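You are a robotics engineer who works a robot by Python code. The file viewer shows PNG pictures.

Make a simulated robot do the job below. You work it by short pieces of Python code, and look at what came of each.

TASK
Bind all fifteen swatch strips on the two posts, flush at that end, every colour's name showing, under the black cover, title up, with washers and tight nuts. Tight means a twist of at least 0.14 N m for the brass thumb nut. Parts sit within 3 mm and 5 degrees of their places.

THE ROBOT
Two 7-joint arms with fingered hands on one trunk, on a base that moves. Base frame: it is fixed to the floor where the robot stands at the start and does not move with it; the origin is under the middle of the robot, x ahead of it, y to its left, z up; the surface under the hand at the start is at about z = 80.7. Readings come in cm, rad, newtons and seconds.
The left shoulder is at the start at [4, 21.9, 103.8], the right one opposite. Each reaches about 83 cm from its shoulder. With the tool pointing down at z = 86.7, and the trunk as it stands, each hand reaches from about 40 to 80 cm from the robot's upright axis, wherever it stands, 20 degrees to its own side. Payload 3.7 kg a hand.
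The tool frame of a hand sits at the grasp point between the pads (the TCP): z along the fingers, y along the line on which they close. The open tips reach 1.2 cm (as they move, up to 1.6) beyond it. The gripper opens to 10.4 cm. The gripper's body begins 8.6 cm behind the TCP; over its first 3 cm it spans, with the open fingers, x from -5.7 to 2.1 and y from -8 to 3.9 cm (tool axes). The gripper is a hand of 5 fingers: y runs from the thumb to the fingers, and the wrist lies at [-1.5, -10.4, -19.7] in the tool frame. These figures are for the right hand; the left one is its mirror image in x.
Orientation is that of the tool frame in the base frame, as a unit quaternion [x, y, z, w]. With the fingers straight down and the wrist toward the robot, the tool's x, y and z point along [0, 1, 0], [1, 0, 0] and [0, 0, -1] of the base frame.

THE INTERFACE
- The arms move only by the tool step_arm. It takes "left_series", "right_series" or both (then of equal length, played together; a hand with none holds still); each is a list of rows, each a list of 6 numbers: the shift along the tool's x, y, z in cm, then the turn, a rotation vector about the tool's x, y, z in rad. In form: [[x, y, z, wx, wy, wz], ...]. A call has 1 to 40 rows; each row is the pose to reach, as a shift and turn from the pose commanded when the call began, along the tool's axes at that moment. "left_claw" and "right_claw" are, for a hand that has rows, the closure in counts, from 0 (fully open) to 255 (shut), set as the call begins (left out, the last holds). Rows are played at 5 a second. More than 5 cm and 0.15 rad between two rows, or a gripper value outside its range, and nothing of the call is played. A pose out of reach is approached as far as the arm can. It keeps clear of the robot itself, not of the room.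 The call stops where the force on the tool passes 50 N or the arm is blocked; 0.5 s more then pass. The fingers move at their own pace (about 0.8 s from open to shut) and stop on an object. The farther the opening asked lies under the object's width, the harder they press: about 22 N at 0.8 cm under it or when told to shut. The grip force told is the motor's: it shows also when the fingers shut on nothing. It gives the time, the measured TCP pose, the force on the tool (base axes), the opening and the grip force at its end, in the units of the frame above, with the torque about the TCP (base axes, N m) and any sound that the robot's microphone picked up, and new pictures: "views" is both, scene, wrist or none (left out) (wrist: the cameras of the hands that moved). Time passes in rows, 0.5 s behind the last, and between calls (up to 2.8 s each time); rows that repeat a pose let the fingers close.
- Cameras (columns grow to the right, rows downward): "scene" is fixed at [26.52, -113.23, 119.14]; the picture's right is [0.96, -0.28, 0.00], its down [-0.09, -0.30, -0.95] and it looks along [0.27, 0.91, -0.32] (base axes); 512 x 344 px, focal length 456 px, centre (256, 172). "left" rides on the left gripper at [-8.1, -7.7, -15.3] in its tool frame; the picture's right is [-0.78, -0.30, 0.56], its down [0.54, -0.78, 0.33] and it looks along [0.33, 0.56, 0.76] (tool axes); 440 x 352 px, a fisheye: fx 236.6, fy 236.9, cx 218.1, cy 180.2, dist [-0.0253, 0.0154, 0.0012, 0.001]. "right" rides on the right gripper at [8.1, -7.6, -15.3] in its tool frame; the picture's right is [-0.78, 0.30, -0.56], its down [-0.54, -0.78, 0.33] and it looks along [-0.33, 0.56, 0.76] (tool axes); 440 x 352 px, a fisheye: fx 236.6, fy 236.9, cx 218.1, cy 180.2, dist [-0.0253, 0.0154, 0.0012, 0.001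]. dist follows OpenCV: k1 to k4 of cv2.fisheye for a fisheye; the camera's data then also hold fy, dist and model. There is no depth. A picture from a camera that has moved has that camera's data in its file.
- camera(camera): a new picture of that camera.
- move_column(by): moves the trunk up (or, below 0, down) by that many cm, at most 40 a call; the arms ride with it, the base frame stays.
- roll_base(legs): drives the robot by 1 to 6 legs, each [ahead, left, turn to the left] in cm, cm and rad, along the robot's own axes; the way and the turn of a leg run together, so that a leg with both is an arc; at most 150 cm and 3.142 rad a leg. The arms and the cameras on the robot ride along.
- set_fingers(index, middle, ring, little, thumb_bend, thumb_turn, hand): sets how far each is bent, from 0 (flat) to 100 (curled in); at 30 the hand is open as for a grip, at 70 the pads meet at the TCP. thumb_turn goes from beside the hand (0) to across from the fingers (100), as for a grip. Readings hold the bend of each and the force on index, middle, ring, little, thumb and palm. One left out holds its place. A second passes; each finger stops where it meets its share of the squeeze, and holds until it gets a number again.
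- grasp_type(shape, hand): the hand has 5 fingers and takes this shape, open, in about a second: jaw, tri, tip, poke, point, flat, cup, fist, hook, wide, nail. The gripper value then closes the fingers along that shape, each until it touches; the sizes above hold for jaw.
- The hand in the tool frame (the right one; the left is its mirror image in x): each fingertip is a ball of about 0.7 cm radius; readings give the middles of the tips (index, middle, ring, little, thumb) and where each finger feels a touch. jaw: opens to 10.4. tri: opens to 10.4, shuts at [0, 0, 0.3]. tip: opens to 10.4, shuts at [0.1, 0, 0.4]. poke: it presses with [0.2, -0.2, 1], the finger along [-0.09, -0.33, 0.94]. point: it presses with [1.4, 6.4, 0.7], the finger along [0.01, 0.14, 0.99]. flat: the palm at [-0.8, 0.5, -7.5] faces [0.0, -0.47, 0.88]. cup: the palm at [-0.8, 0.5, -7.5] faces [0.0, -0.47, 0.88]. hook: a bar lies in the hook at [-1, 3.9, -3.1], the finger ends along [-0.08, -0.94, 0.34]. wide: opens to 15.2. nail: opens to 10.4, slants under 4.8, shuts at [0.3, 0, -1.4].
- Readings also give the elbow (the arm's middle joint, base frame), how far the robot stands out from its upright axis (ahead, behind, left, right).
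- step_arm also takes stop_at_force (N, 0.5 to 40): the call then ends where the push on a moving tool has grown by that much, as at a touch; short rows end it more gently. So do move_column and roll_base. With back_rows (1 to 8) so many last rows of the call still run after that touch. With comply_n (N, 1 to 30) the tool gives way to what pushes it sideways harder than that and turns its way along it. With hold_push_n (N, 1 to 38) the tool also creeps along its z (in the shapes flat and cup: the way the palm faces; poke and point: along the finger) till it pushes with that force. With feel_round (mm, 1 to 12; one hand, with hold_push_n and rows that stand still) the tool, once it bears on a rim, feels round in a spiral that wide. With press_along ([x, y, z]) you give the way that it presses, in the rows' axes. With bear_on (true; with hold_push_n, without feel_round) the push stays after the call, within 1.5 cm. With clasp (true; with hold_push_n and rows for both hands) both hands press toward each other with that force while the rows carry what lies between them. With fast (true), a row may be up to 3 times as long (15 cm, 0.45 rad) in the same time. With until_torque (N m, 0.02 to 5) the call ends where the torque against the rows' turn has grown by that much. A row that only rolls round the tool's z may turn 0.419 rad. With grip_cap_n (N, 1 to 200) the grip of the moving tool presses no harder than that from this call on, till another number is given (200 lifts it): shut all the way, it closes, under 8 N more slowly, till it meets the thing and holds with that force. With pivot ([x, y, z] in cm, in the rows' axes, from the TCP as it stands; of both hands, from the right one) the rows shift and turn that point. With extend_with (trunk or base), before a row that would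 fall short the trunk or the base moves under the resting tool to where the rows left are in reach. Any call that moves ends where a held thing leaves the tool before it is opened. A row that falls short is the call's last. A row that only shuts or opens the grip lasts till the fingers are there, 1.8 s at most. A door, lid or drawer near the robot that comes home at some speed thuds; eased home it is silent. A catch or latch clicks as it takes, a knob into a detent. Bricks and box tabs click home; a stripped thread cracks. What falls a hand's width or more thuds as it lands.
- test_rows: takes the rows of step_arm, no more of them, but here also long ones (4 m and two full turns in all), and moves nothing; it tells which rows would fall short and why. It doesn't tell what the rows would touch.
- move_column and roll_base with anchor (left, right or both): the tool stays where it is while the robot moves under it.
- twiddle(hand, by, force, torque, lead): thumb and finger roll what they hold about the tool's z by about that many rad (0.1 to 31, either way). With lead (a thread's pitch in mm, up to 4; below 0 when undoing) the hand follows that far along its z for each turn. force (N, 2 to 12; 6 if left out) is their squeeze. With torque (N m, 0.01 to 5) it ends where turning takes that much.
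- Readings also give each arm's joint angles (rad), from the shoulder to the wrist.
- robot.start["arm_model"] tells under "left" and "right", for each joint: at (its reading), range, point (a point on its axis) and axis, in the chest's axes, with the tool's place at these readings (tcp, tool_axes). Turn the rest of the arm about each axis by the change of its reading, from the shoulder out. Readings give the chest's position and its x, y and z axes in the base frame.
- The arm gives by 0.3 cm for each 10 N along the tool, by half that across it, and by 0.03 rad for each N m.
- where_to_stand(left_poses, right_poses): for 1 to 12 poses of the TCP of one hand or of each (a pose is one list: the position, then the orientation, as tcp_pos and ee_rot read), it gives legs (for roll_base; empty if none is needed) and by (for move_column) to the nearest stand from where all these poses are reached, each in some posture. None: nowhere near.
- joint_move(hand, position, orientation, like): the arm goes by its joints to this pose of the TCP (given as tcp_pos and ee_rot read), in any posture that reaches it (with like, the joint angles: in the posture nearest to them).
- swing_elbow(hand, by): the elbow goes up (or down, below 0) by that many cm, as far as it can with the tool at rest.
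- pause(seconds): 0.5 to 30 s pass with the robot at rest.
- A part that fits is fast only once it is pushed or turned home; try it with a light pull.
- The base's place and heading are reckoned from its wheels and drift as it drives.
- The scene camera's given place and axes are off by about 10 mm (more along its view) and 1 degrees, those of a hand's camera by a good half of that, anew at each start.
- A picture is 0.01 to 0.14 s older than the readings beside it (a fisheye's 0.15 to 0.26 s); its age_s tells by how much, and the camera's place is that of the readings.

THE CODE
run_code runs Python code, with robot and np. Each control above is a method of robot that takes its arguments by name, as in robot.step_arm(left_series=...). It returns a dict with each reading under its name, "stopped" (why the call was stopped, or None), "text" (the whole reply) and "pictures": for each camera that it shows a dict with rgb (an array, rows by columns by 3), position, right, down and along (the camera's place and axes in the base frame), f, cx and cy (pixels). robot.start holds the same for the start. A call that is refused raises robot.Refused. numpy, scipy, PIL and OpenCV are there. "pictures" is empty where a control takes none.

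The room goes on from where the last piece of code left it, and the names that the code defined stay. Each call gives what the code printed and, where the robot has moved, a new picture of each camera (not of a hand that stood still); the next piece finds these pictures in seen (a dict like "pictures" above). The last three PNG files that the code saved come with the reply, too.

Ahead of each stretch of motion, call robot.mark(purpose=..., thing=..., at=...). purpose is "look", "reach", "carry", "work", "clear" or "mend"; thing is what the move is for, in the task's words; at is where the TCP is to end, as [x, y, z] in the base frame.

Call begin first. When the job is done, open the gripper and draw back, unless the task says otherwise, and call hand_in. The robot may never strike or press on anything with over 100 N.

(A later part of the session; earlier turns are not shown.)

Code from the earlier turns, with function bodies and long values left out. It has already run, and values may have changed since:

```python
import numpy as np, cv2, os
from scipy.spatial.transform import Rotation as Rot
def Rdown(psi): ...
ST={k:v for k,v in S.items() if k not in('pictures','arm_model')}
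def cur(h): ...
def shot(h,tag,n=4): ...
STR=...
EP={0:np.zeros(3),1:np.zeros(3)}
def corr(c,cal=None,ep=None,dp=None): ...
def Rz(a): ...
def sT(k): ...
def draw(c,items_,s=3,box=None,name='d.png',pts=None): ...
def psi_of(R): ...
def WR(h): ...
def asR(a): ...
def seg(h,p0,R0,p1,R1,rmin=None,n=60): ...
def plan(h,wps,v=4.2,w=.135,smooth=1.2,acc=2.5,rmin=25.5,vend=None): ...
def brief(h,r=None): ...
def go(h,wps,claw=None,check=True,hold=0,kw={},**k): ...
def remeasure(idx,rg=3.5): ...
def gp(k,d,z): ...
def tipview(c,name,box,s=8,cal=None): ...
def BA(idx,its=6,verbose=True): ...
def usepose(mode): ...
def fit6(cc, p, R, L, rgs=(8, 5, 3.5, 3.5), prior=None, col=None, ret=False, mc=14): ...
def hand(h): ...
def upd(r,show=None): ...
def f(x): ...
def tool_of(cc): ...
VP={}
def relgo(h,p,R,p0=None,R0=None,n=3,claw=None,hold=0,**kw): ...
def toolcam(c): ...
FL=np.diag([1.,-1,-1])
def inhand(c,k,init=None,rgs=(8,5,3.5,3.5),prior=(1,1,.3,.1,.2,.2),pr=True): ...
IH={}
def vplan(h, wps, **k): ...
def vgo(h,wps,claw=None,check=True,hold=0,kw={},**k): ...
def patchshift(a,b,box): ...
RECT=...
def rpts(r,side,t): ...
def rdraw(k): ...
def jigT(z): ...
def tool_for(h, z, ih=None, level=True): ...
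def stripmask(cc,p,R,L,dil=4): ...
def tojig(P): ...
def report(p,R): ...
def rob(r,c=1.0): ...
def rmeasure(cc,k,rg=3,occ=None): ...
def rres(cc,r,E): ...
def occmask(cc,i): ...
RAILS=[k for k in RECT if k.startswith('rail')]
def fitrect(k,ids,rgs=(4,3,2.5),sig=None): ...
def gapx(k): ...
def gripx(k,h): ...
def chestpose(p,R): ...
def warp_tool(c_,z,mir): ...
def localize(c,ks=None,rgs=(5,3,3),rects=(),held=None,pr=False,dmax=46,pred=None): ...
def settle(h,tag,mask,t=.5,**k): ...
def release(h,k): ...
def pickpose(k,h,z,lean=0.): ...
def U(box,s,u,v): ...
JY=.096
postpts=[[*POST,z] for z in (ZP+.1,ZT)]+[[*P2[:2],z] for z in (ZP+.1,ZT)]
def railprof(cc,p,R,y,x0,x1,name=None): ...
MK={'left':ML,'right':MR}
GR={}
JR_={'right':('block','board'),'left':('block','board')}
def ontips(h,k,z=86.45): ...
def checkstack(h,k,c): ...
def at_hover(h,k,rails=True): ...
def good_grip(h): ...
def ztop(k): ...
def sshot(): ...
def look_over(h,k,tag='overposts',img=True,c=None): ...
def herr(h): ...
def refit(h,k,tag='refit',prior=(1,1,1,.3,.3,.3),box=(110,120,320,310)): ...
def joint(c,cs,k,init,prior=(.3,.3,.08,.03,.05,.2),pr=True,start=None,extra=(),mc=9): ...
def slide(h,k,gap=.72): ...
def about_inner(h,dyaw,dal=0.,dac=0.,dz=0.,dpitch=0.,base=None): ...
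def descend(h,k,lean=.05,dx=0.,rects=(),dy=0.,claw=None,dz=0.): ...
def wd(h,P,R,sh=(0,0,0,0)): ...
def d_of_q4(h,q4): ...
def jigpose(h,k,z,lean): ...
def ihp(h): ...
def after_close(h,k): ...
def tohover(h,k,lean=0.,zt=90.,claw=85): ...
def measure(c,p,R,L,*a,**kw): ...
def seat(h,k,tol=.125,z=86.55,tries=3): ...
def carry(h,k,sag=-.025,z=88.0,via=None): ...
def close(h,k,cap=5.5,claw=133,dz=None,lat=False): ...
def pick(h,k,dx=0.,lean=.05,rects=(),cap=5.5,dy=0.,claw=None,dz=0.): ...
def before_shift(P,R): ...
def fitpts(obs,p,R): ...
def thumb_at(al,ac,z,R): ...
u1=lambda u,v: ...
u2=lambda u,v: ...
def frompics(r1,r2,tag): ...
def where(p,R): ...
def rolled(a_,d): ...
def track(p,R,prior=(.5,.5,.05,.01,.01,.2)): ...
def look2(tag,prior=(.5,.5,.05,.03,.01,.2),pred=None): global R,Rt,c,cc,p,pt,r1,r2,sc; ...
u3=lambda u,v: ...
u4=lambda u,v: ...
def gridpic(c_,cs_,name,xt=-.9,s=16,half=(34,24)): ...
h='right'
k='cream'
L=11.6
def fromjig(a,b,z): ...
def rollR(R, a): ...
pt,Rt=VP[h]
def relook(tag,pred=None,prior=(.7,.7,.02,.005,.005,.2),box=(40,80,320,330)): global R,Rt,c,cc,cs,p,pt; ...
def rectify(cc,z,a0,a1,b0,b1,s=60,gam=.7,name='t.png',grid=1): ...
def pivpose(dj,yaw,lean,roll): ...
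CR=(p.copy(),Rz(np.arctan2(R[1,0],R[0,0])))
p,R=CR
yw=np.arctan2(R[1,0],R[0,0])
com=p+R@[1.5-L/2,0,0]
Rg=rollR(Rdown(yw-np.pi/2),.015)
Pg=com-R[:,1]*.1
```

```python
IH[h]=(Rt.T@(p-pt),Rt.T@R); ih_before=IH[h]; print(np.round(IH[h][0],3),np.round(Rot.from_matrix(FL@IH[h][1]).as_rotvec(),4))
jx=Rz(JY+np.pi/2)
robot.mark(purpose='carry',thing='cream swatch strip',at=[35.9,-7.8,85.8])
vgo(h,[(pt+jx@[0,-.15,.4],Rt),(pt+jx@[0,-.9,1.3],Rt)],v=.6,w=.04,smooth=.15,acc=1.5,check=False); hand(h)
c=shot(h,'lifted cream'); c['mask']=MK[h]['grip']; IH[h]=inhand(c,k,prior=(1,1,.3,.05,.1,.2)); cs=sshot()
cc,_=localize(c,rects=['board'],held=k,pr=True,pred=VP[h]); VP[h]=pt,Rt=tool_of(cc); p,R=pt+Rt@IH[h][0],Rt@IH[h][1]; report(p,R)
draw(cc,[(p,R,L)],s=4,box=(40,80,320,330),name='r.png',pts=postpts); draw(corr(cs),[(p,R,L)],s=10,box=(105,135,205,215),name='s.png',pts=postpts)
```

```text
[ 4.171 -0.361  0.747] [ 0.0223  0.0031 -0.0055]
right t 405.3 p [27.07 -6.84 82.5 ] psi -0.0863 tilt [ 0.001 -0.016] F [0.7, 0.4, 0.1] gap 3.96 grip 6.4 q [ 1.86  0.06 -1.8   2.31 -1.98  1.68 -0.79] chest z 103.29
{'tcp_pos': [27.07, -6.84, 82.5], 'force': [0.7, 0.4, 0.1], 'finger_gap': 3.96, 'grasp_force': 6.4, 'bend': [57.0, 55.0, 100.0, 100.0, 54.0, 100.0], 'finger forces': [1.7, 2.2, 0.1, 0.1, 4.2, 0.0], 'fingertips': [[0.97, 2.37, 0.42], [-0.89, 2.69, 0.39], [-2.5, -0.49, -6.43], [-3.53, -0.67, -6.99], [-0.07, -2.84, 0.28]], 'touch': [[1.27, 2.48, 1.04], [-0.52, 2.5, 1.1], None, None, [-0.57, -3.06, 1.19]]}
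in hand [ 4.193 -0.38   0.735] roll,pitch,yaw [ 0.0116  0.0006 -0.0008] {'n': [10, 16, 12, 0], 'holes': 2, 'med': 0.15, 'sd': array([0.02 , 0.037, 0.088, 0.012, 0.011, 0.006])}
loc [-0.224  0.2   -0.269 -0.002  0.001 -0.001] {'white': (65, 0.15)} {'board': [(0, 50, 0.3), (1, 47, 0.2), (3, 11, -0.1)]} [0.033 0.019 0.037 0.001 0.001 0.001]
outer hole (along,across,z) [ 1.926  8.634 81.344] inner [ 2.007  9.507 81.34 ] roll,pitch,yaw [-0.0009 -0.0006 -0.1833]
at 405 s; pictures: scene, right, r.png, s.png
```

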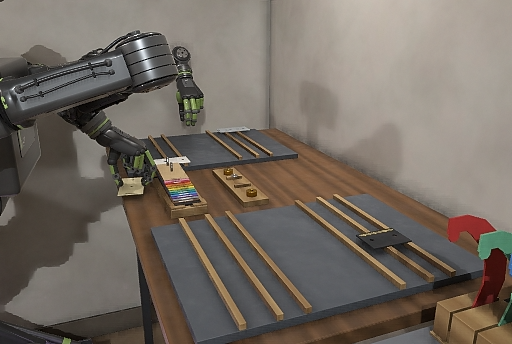

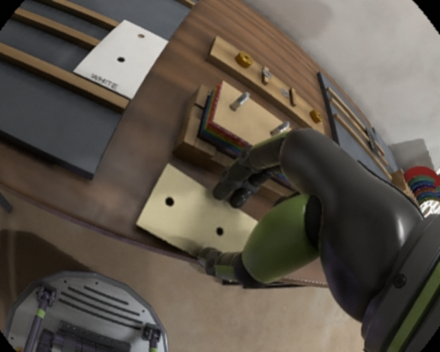

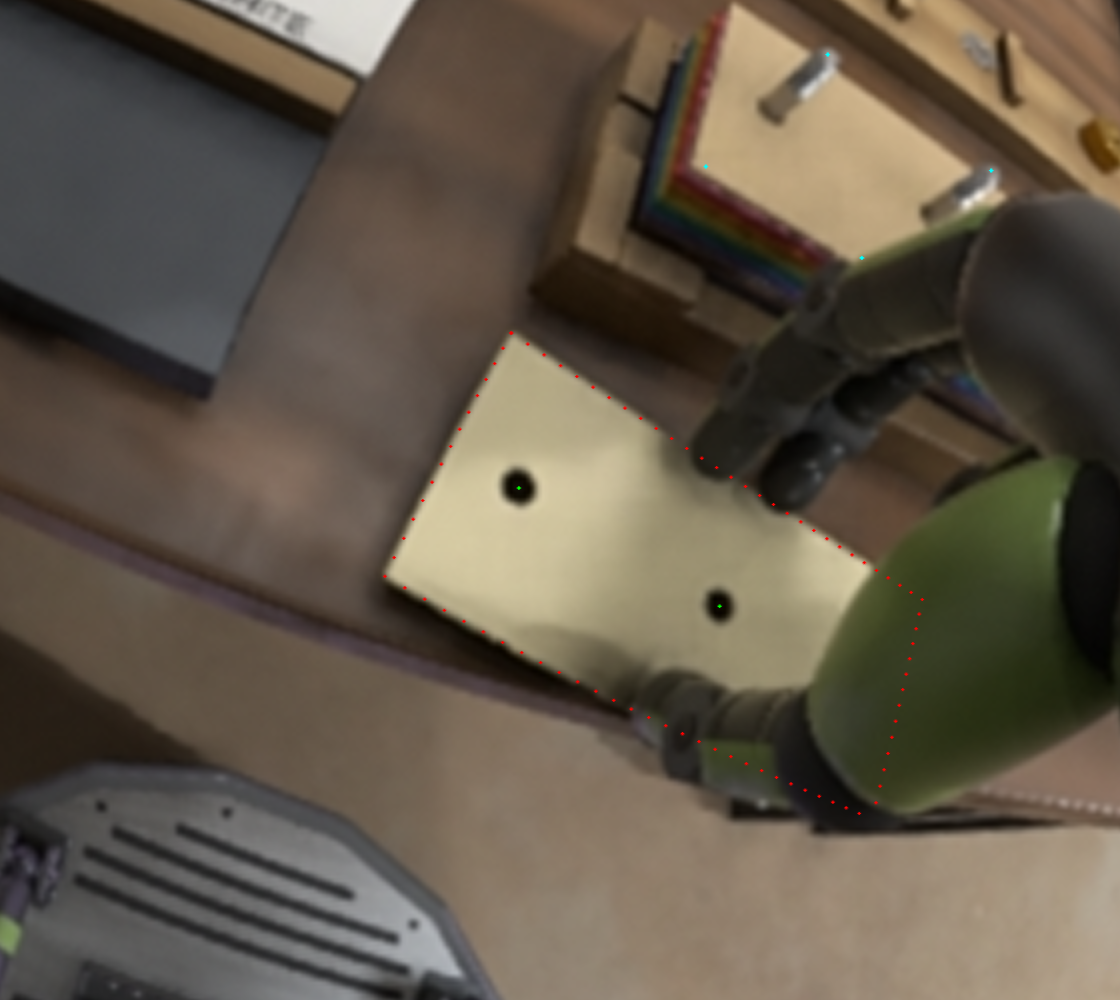

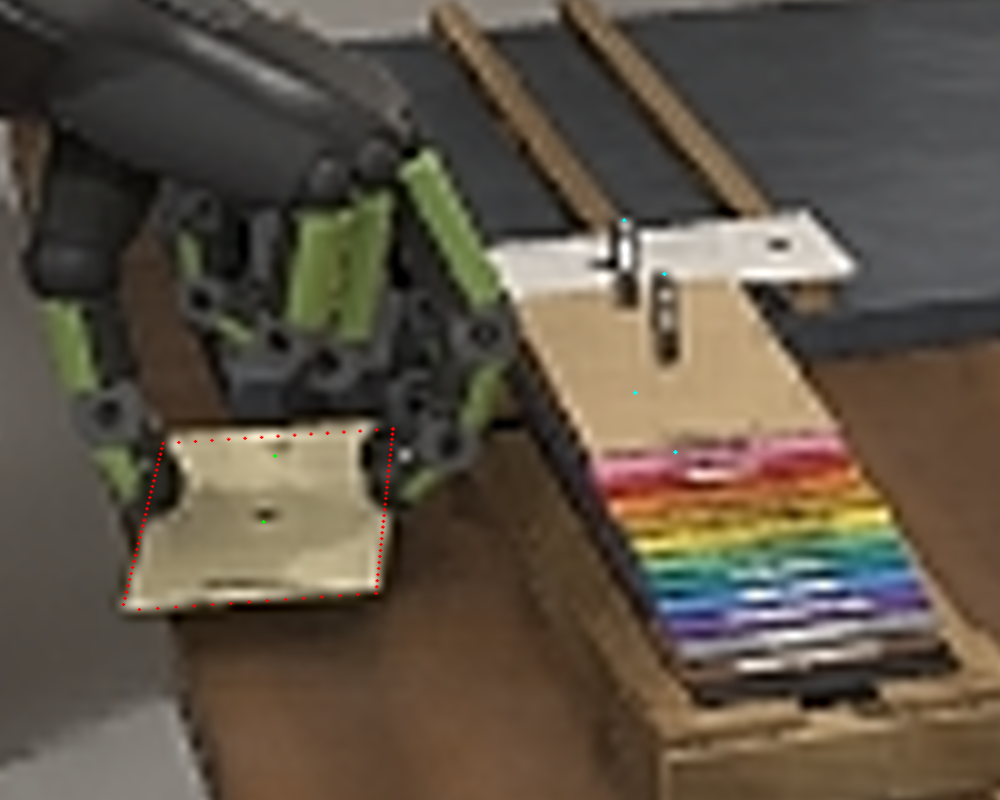

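```python
IH[h]=((IH[h][0]+ih_before[0])/2,FL.T@Rot.from_rotvec([.015,.002,-.003]).as_matrix()); GR[h+'0']=IH[h]
tp,tR=tool_for(h,87.75); a0=tojig(pt); a1=tojig(tp); print(a0,a1)
Rm=Rt@Rot.from_rotvec(.5*Rot.from_matrix(Rt.T@tR).as_rotvec()).as_matrix()
vgo(h,[(fromjig(a0[0]-.3,8.6,84.8),Rt),(fromjig(a0[0]-.6,8.1,86.8),Rm),(fromjig(a1[0],6.0,89.2),tR),(fromjig(a1[0],a1[1]+.8,89.4),tR),(tp,tR)],v=2.0,w=.06,smooth=.5,acc=2.5,hold=3); hand(h)
def look_over2(h,k,tag,prior=(.3,.3,.08,.015,.02,.1),img=True):
    c=shot(h,tag+' '+k); c['mask']=MK[h]['grip']
    IH[h]=inhand(c,k,prior=prior); cs=sshot(); c['cs']=cs
    cc,_=localize(c,rects=JR_[h],held=k,pr=True,pred=VP[h]); VP[h]=pt,Rt=tool_of(cc)
    report(pt+Rt@IH[h][0],Rt@IH[h][1])
    if img:
        draw(cc,[(pt+Rt@IH[h][0],Rt@IH[h][1],STR[k][3])],s=4.5,box=(60,100,330,320) if h=='right' else (120,100,400,320),name='r.png',pts=postpts+list(rdraw('block')))
        draw(corr(cs),[(pt+Rt@IH[h][0],Rt@IH[h][1],STR[k][3])],s=14,box=(145,135,215,205),name='s.png',pts=postpts)
    return c
c=look_over2(h,k,'overposts'); print(herr(h))
```

```text
[-2.26476599  9.030378   82.07788703] [-4.18216598 -0.37155791 88.48840644]
right t 408.2 p [36.65 -7.79 88.85] psi 0.0990 tilt [ 0.005 -0.018] F [0.3, 0.9, 0.3] gap 3.95 grip 5.7 q [ 1.92  0.32 -1.71  2.13 -1.96  1.47 -1.38] chest z 103.29
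{'tcp_pos': [36.65, -7.79, 88.85], 'force': [0.3, 0.9, 0.3], 'finger_gap': 3.95, 'grasp_force': 5.7, 'bend': [57.0, 55.0, 100.0, 100.0, 54.0, 100.0], 'finger forces': [1.6, 2.3, 0.1, 0.0, 4.0, 0.0], 'fingertips': [[0.97, 2.37, 0.42], [-0.89, 2.69, 0.39], [-2.5, -0.49, -6.43], [-3.53, -0.67, -6.99], [-0.07, -2.84, 0.28]], 'touch': [[1.36, 2.46, 1.11], [-0.48, 2.54, 1.07], None, None, [-0.44, -3.07, 1.11]]}
in hand [ 4.201 -0.361  0.75 ] roll,pitch,yaw [ 0.0235  0.012  -0.0056] {'n': [9, 16, 12, 0], 'holes': 2, 'med': 0.12, 'sd': array([0.015, 0.026, 0.059, 0.009, 0.009, 0.005])}
loc [-0.147  0.19  -0.064  0.001  0.    -0.003] {'white': (60, 0.12)} {'block': [(3, 12, 0.0)], 'board': [(0, 24, 0.3), (1, 23, 0.3)]} [0.029 0.02  0.02  0.001 0.001 0.001]
outer hole (along,across,z) [ 0.006 -0.143 87.934] inner [ 0.006 -0.111 87.975] roll,pitch,yaw [ 0.0068  0.0085 -0.0065]
(np.float64(0.1426884695768297), np.float64(87.93405787116386), np.float64(87.97494099660418))
at 408 s; pictures: scene, right, r.png, s.png
```

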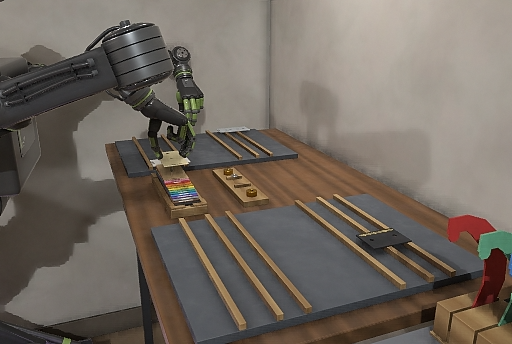

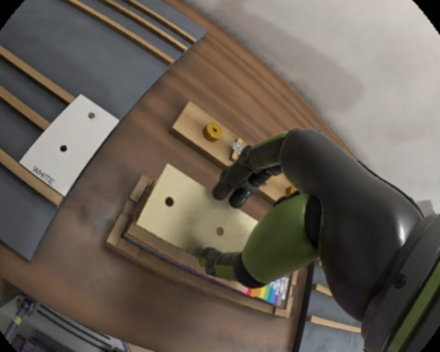

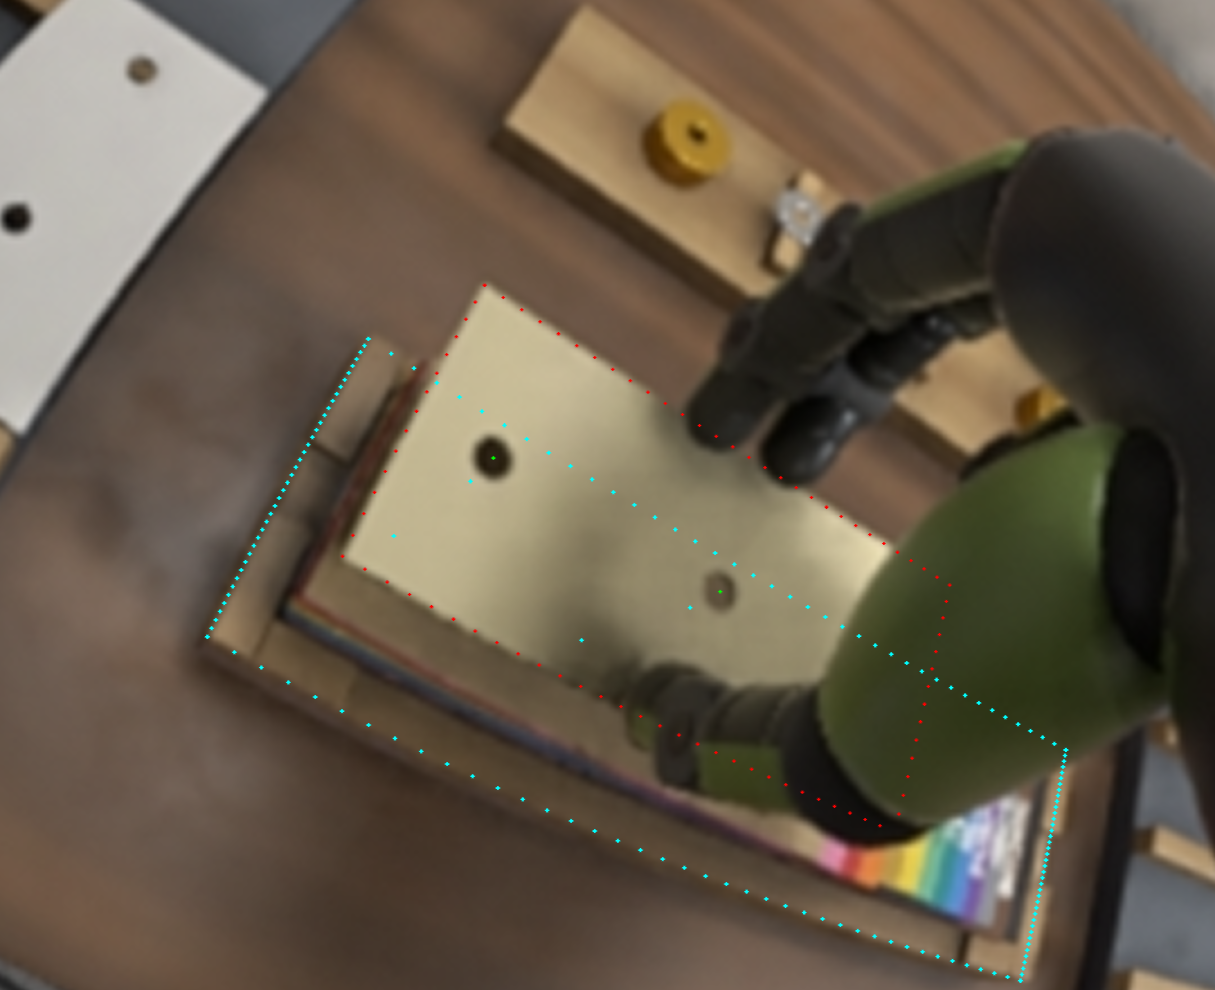

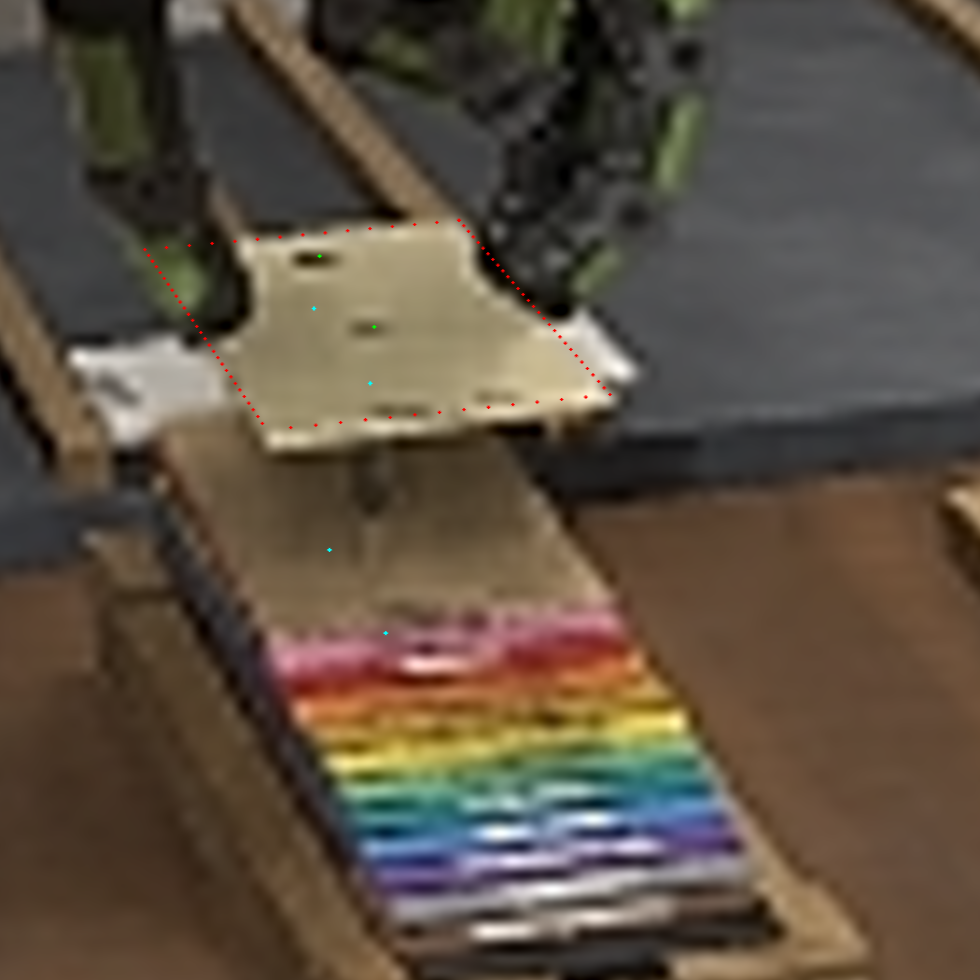

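```python
IH[h]=((IH[h][0]+GR[h+'0'][0])/2,FL.T@Rot.from_rotvec([.018,.005,-.004]).as_matrix())
tp,tR=tool_for(h,87.4); vgo(h,[(tp,tR)],v=.4,w=.025,acc=1.5,hold=2,check=False); hand(h)
c=look_over2(h,k,'align',prior=(.1,.1,.04,.008,.008,.05)); print(herr(h))
```

```text
right t 409.3 p [36.55 -7.87 88.4 ] psi 0.1075 tilt [ 0.005 -0.015] F [-0.4, 0.9, 0.4] gap 3.95 grip 5.9 q [ 1.91  0.32 -1.72  2.14 -1.98  1.46 -1.38] chest z 103.29
{'tcp_pos': [36.55, -7.87, 88.4], 'force': [-0.4, 0.9, 0.4], 'finger_gap': 3.95, 'grasp_force': 5.9, 'bend': [57.0, 55.0, 100.0, 100.0, 54.0, 100.0], 'finger forces': [1.6, 2.2, 0.0, 0.0, 3.9, 0.1], 'fingertips': [[0.97, 2.37, 0.42], [-0.89, 2.69, 0.39], [-2.5, -0.49, -6.43], [-3.53, -0.67, -6.99], [-0.07, -2.84, 0.28]], 'touch': [[1.28, 2.54, 1.01], [-0.45, 2.53, 1.11], None, None, [-0.5, -3.15, 1.03]]}
in hand [ 4.202 -0.357  0.757] roll,pitch,yaw [ 0.0204  0.0054 -0.0035] {'n': [10, 16, 12, 0], 'holes': 2, 'med': 0.2, 'sd': array([0.012, 0.018, 0.035, 0.006, 0.006, 0.004])}
loc [-0.293  0.122 -0.106  0.001 -0.001 -0.003] {'white': (59, 0.15)} {'block': [(3, 12, 0.1)], 'board': [(0, 23, 0.2), (1, 21, 0.2)]} [0.03  0.019 0.02  0.001 0.001 0.001]
outer hole (along,across,z) [ 0.031  0.095 87.416] inner [ 0.031  0.084 87.426] roll,pitch,yaw [0.003  0.0021 0.0023]
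(np.float64(0.09985867448205882), np.float64(87.4161992527107), np.float64(87.42627235585525))
at 409 s; pictures: scene, right, r.png, s.png
```

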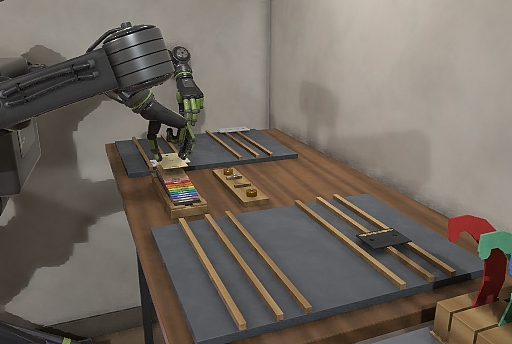

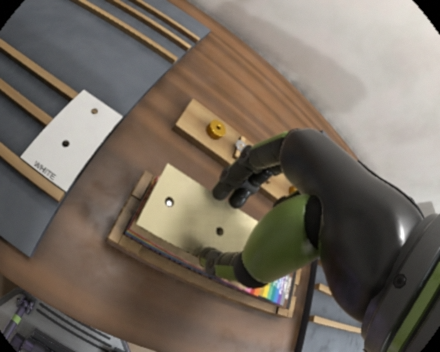

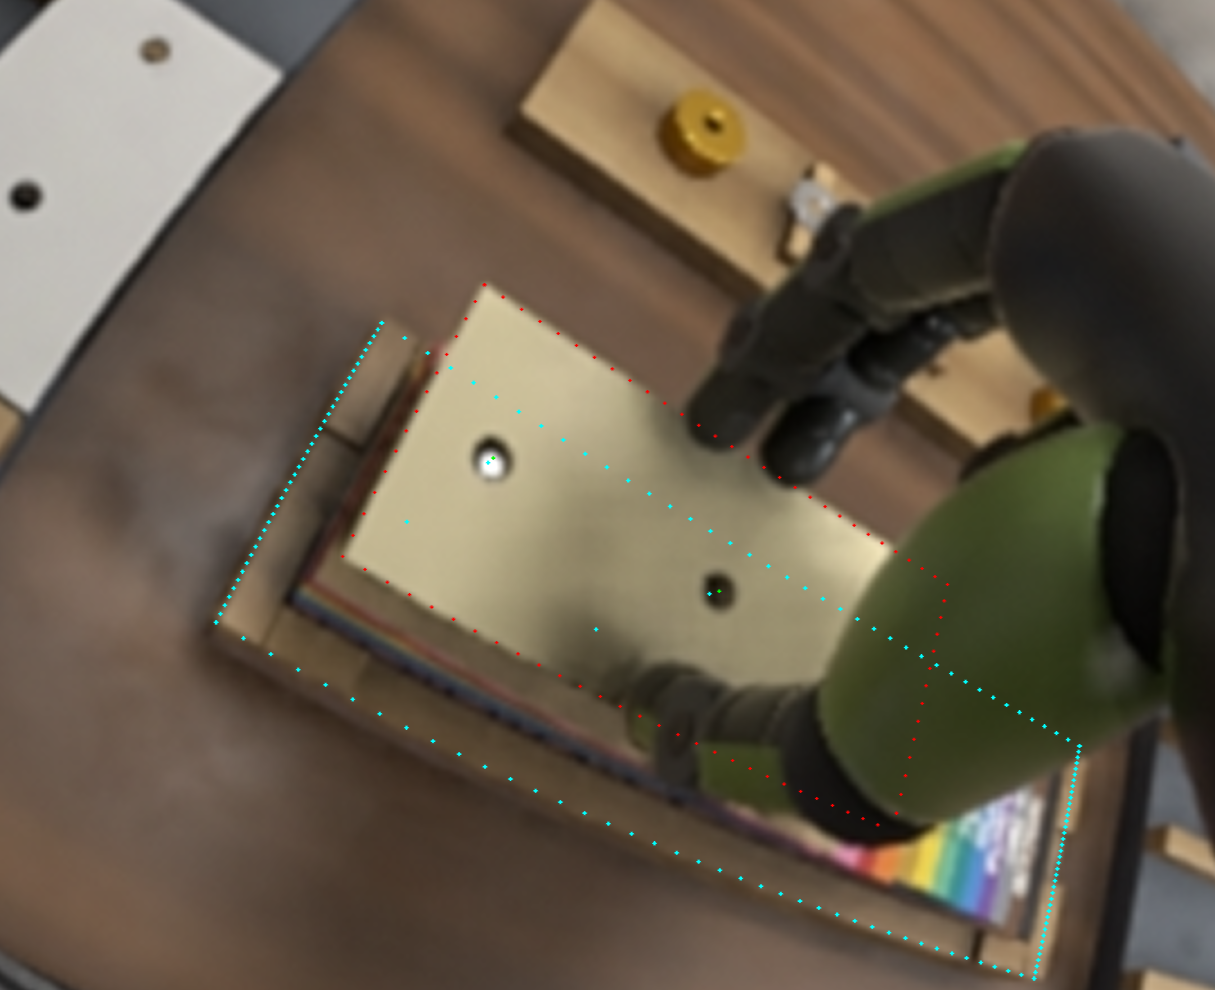

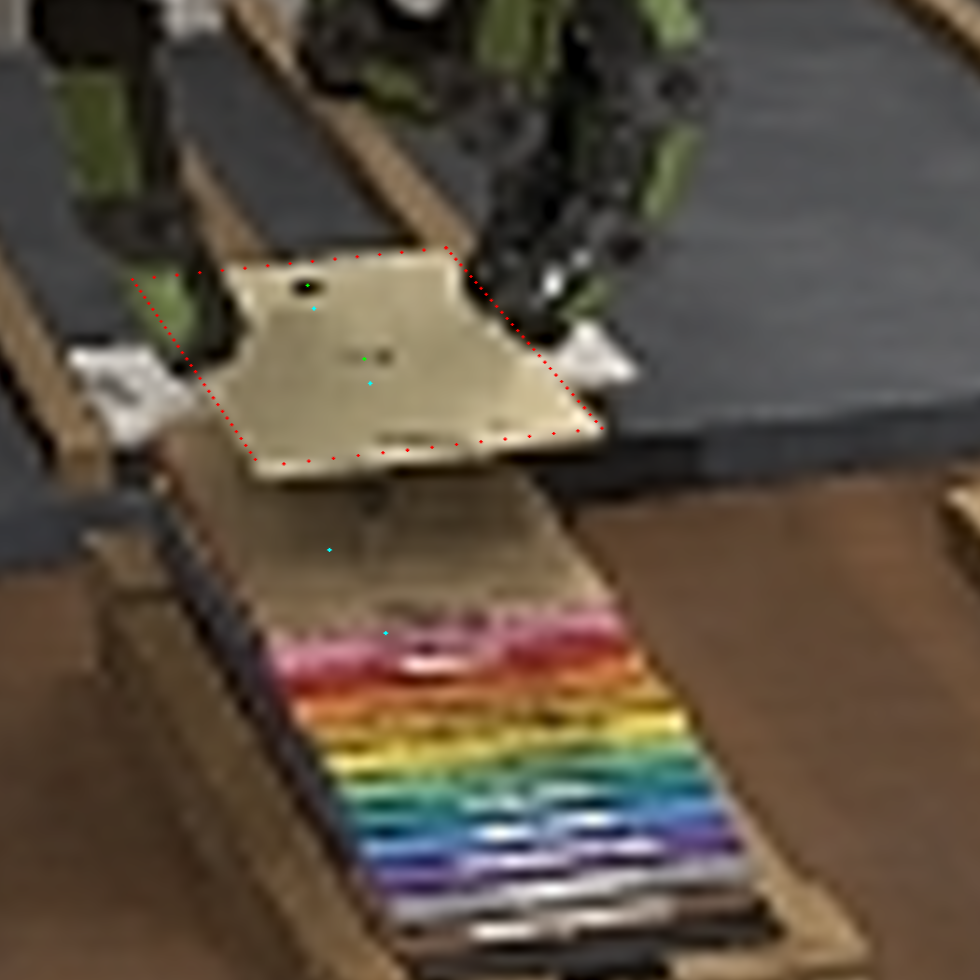

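```python
pt,Rt=VP[h]; tp,tR=tool_for(h,86.5); tp[:2]=pt[:2]+.7*(tp[:2]-pt[:2]); zm=tool_for(h,87.27)[0][2]
vgo(h,[((tp[0],tp[1],zm),tR),(tp,tR)],v=.3,w=.02,smooth=.06,acc=1.5,hold=1,check=False,kw=dict(stop_at_force=3)); hand(h)
c=look_over2(h,k,'ontips',prior=(.1,.1,.06,.01,.015,.05)); print(herr(h))
```

```text
STOPPED: stopped in row 5 (right hand): the held thing left the tool; the commanded pose is now the measured one
  >> stopped in row 5 (right hand): the held thing left the tool; the commanded pose is now the measured one
right t 410.6 p [36.5  -7.8  87.86] psi 0.1075 tilt [ 0.005 -0.015] F [-0.1, -0.7, 0.7] gap 2.67 grip 5.8 q [ 1.9   0.32 -1.73  2.14 -1.99  1.46 -1.37] chest z 103.29
{'tcp_pos': [36.5, -7.8, 87.86], 'force': [-0.1, -0.7, 0.7], 'finger_gap': 2.67, 'grasp_force': 5.8, 'bend': [62.0, 61.0, 98.0, 98.0, 61.0, 100.0], 'finger forces': [0.0, 0.0, 0.0, 0.1, 0.0, 0.0], 'fingertips': [[0.82, 1.78, 0.29], [-0.88, 1.87, 0.28], [-2.52, -0.64, -5.92], [-3.62, -0.75, -6.51], [0.1, -1.7, 0.23]]}
in hand [ 4.305 -0.796  0.771] roll,pitch,yaw [ 0.0198  0.0123 -0.0348] {'n': [12, 8, 12, 0], 'holes': 1, 'med': 0.25, 'sd': array([0.014, 0.022, 0.061, 0.009, 0.015, 0.006])}
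loc [-0.064  0.065 -0.276  0.     0.001 -0.001] {'white': (60, 0.15)} {'block': [(3, 13, -0.0)], 'board': [(0, 24, 0.2), (1, 21, 0.2)]} [0.029 0.018 0.019 0.001 0.001 0.001]
outer hole (along,across,z) [ 0.102  0.477 86.731] inner [ 0.104  0.607 86.771] roll,pitch,yaw [ 0.0046  0.0082 -0.0272]
(np.float64(0.6160252969066594), np.float64(86.73112226180582), np.float64(86.77057279217097))
at 411 s; pictures: scene, right, r.png, s.png
```

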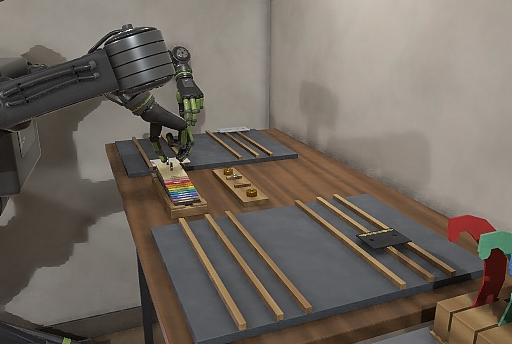

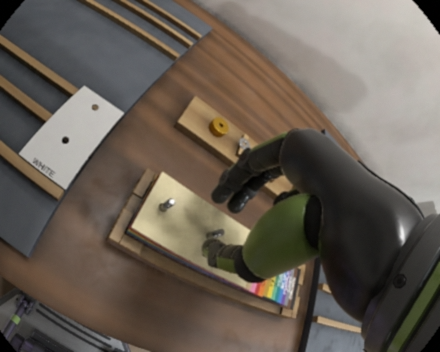

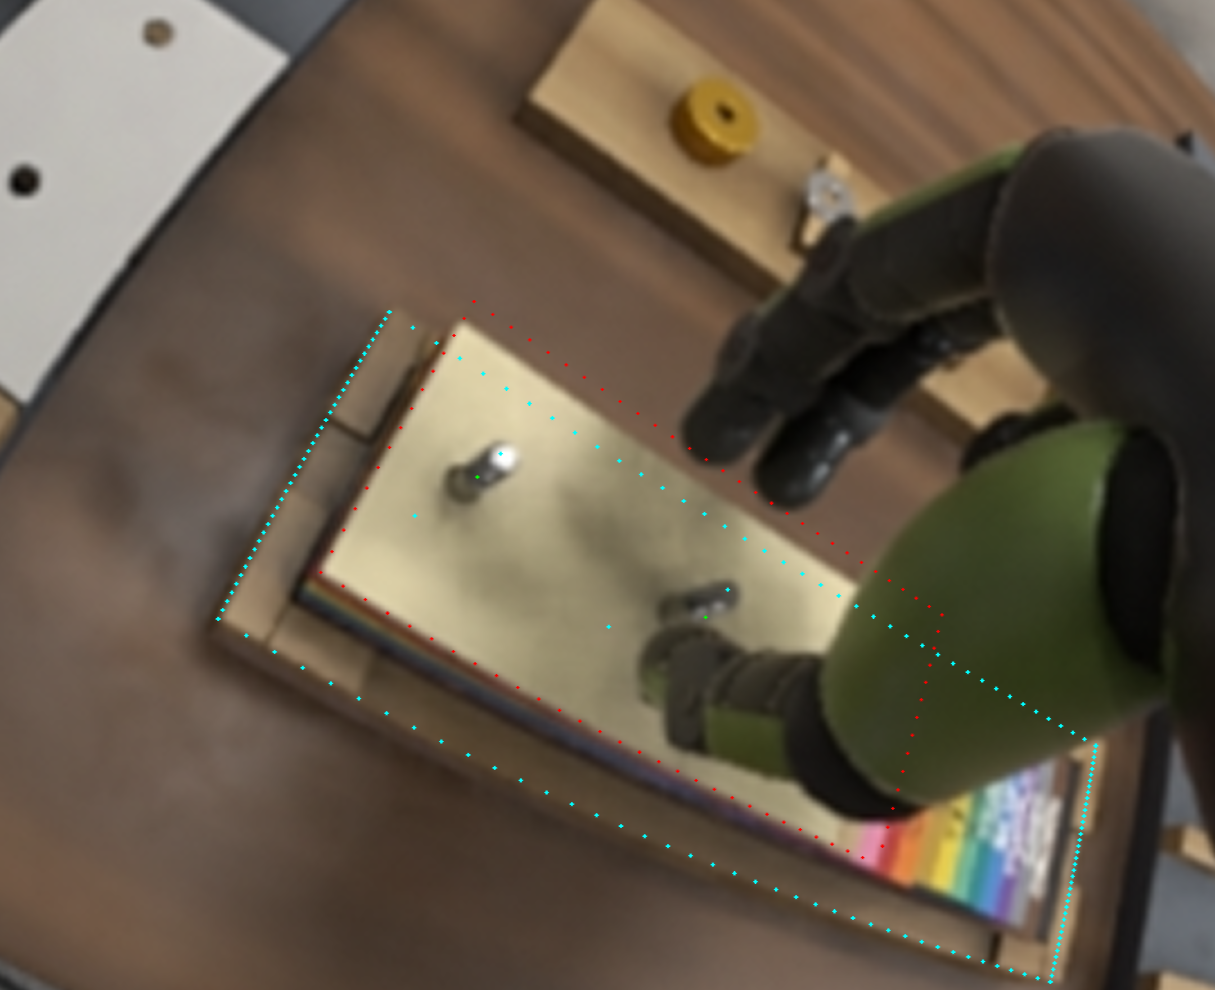

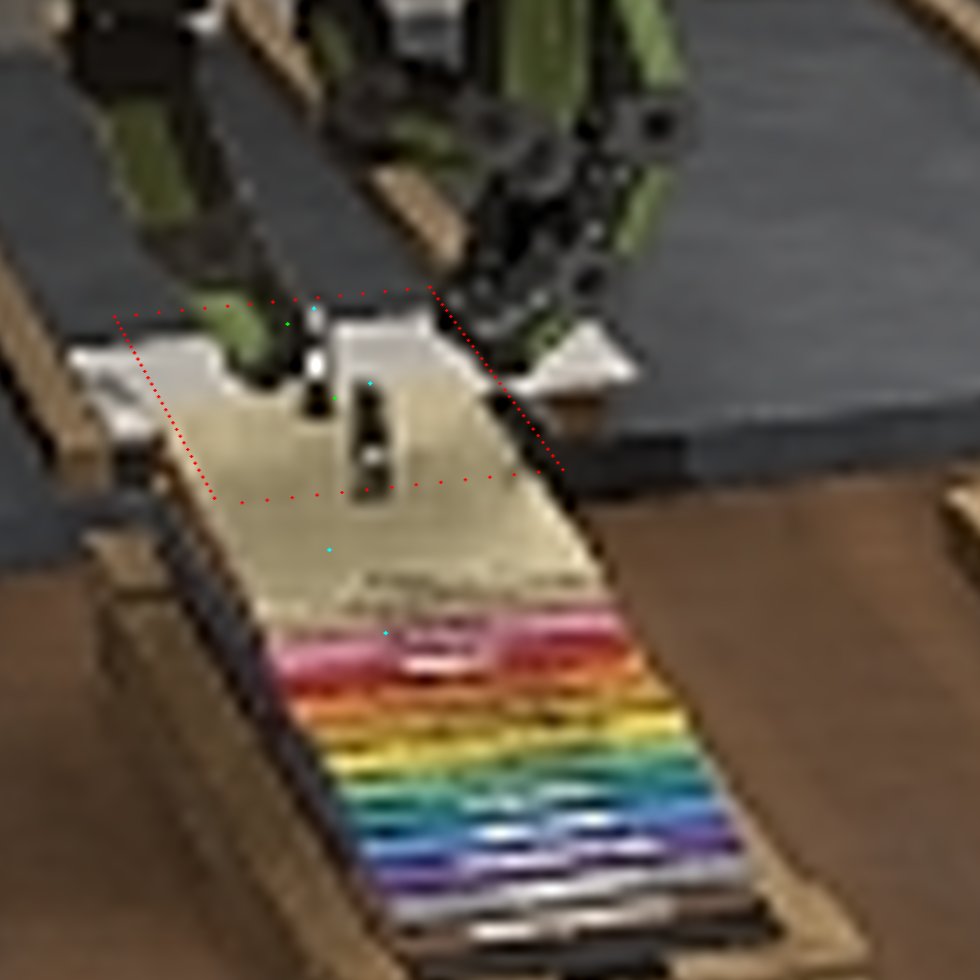

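```python
c=shot(h,'slipped cream'); c['mask']=MK[h]['pre']|MK[h]['grip']; checkstack(h,k,c)
print(ST['chest position'],[ (k_,ST[k_]) for k_ in ST if 'base' in k_ or 'robot' in k_]); print(EP, VP['left'], cur('left'), JR_)
```

```text
outer hole (along,across,z) [-0.09   0.021 85.102] inner [-0.087  0.174 85.121] roll,pitch,yaw [ 0.0001  0.0041 -0.032 ]
expected z 85.13 {'n': [13, 24, 12, 0], 'holes': 0, 'med': 0.11, 'sd': array([0.04 , 0.015, 0.096, 0.01 , 0.012, 0.006])}
[-3.53, -9.08, 103.29] [('robot x, y, heading', [-3.58, -9.62, -0.001])]
{0: array([-0.02288739,  0.14719746, -0.00104618]), 1: array([0., 0., 0.]), 2: array([0., 0., 0.])} (array([55.1980293 , 39.60830916, 86.6       ]), array([[ 0.98236791,  0.18568522, -0.02177796],
       [ 0.18527966, -0.98249479, -0.01937609],
       [-0.02499458,  0.01499944, -0.99957505]])) (array([46.59, 39.35, 86.65]), array([[ 0.98247553,  0.18531181, -0.02003425],
       [ 0.1848722 , -0.98251749, -0.02194656],
       [-0.02375096,  0.01785818, -0.99955839]])) {'right': ('block', 'board'), 'left': ('block', 'board')}
at 411 s; pictures: s.png, r.png
```

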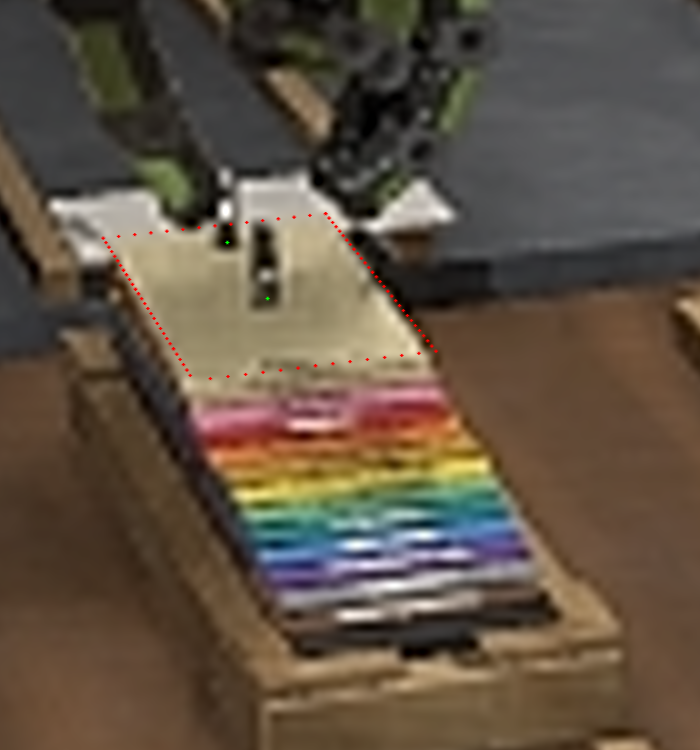

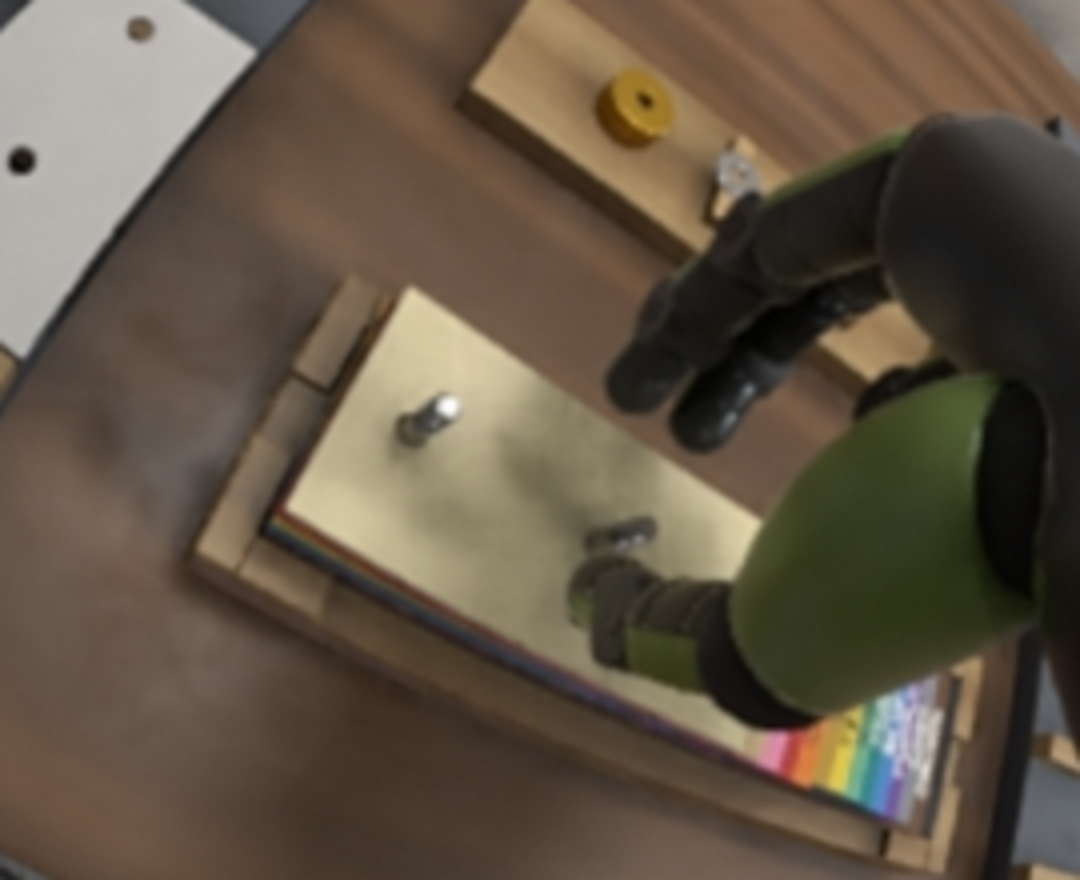

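```python
B0=np.array([-3.58,-9.62,0]); B1=np.array([6.6,-4.85,0]); TH1=-.095
def after(P,R): return B1+Rz(TH1)@(np.asarray(P)-B0),Rz(TH1)@R
def before(P,R): return B0+Rz(-TH1)@(np.asarray(P)-B1),Rz(-TH1)@R
print('left after',after(*cur('left'))[0],pickpose('silver','left',86,-.025)[0])
tg,Rc=pickpose('cover','right',87.,.04); Pb,Rb=before(tg,Rc); print(tg,Pb,psi_of(Rb),wd('right',Pb,Rb))
pt,Rt=VP[h]
rows=vplan(h,[((pt[0],pt[1],91.5),Rt),((Pb[0],Pb[1],90.),Rb),(Pb,Rb)],smooth=.9); print(len(rows),robot.test_rows(right_series=rows)['text'])
print(RAILS, [ (n,np.round(RECT[n],2)) for n in RECT])
```

```text
left after [61.18893364 39.14020487 86.65      ] [60.96822652 38.82574702 86.        ]
[ 69.57771865 -49.81842813  87.        ] [ 63.37932313 -48.41177259  87.        ] -1.377016259980812 59.20854419356836
16 every row is in reach
right fingertips at the last pose, as now bent (base frame): [[64.9, -50.0, 87.1], [63.2, -50.4, 87.1], [60.9, -48.2, 93.2], [59.8, -48.3, 93.7], [63.5, -46.7, 87.2]]
['railLn1', 'railLn2', 'railLn3', 'railLf1', 'railLf2', 'railLf3', 'railRn1', 'railRn2', 'railRn3', 'railRf1', 'railRf2', 'railRf3'] [('block', array([ 36.51, -13.18,   0.09,   3.82,  12.13,  82.11])), ('board', array([ 51.45, -11.77,   0.09,   2.96,  11.97,  81.38])), ('plate', array([ 36.53, -13.17,   0.09,   2.8 ,  11.15,  82.42])), ('railLn1', array([30.29, 21.36,  0.1 ,  0.46, 17.54, 82.43])), ('railLn2', array([35.47, 21.62,  0.09,  0.46, 17.73, 82.52])), ('railLn3', array([39.61, 22.01,  0.09,  0.5 , 17.73, 82.51])), ('railLf1', array([55.04, 23.87,  0.09,  0.5 , 17.65, 82.5 ])), ('railLf2', array([60.22, 23.66,  0.09,  0.5 , 17.7 , 82.52])), ('railLf3', array([64.29, 24.05,  0.09,  0.5 , 17.7 , 82.52])), ('railRn1', array([ 36.79, -48.6 ,   0.09,   0.48,  17.67,  82.49])),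 ('railRn2', array([ 42.03, -48.08,   0.1 ,   0.46,  17.67,  82.46])), ('railRn3', array([ 46.27, -47.71,   0.1 ,   0.48,  17.67,  82.5 ])), ('railRf1', array([ 61.89, -45.68,   0.1 ,   0.5 ,  17.68,  82.51])), ('railRf2', array([ 67.07, -45.41,   0.1 ,   0.5 ,  17.7 ,  82.51])), ('railRf3', array([ 71.21, -44.77,   0.09,   0.5 ,  17.68,  82.51]))]
at 411 s; pictures: scene
```

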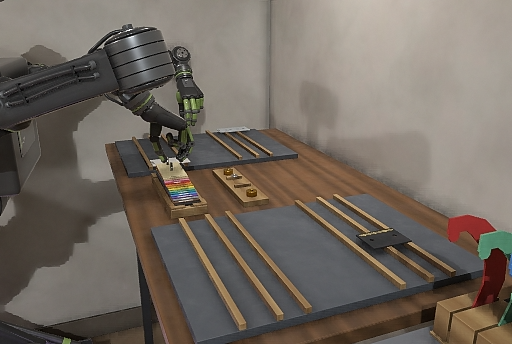

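```python
robot.mark(purpose='reach',thing='black cover',at=[float(tg[0]),float(tg[1]),82.8])
vgo(h,[((pt[0],pt[1],91.5),Rt),((Pb[0],Pb[1],90.),Rb),(Pb,Rb)],smooth=.9,claw=85)
robot.mark(purpose='reach',thing='silver swatch strip',at=[61.0,38.8,82.8])
r=upd(robot.roll_base(legs=[[9.94,5.25,-.095]])); print(ST['robot x, y, heading'],ST['chest position']); brief('left'); brief('right')
EPOCH=3; EP[3]=np.zeros(3)
cl=shot('left','after roll'); cr=shot('right','after roll')
for c_ in(cl,cr): c_['mask']=MK[c_['h']]['pre']|MK[c_['h']]['grip']
draw(corr(cl),[(*sT('silver'),STR['silver'][3]),(*sT('white'),STR['white'][3])],name='l.png',s=2.5,pts=np.concatenate([rdraw(n) for n in RAILS if n[4]=='L']))
draw(corr(cr),[(*sT('cover'),STR['cover'][3])],name='r.png',s=2.5,pts=np.concatenate([rdraw(n) for n in RAILS if n[4]=='R']))
```

```text
right t 415.0 p [ 63.8  -48.43  87.32] psi -1.3707 tilt [-0.006 -0.039] F [0.1, -0.5, 0.9] gap 6.78 grip 0.1 q [ 1.72  0.4  -1.88  0.6  -1.95  1.51 -1.55] chest z 103.28
[6.35, -4.52, -0.089] [6.7, -4.33, 103.25]
left t 416.9 p [60.95 39.16 86.69] psi -1.4785 tilt [-0.019  0.025] F [0.3, 0.5, -0.7] gap 7.13 grip 0.1 q [ 1.65  0.98 -1.61  0.62  2.23 -1.74 -1.66] chest z 103.25
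right t 416.9 p [ 69.87 -49.88  87.43] psi -1.4650 tilt [-0.01  -0.041] F [-0.6, 0.0, 0.0] gap 6.78 grip 0.1 q [ 1.72  0.4  -1.87  0.6  -1.95  1.51 -1.55] chest z 103.25
at 417 s; pictures: scene, right, left, l.png, r.png
```

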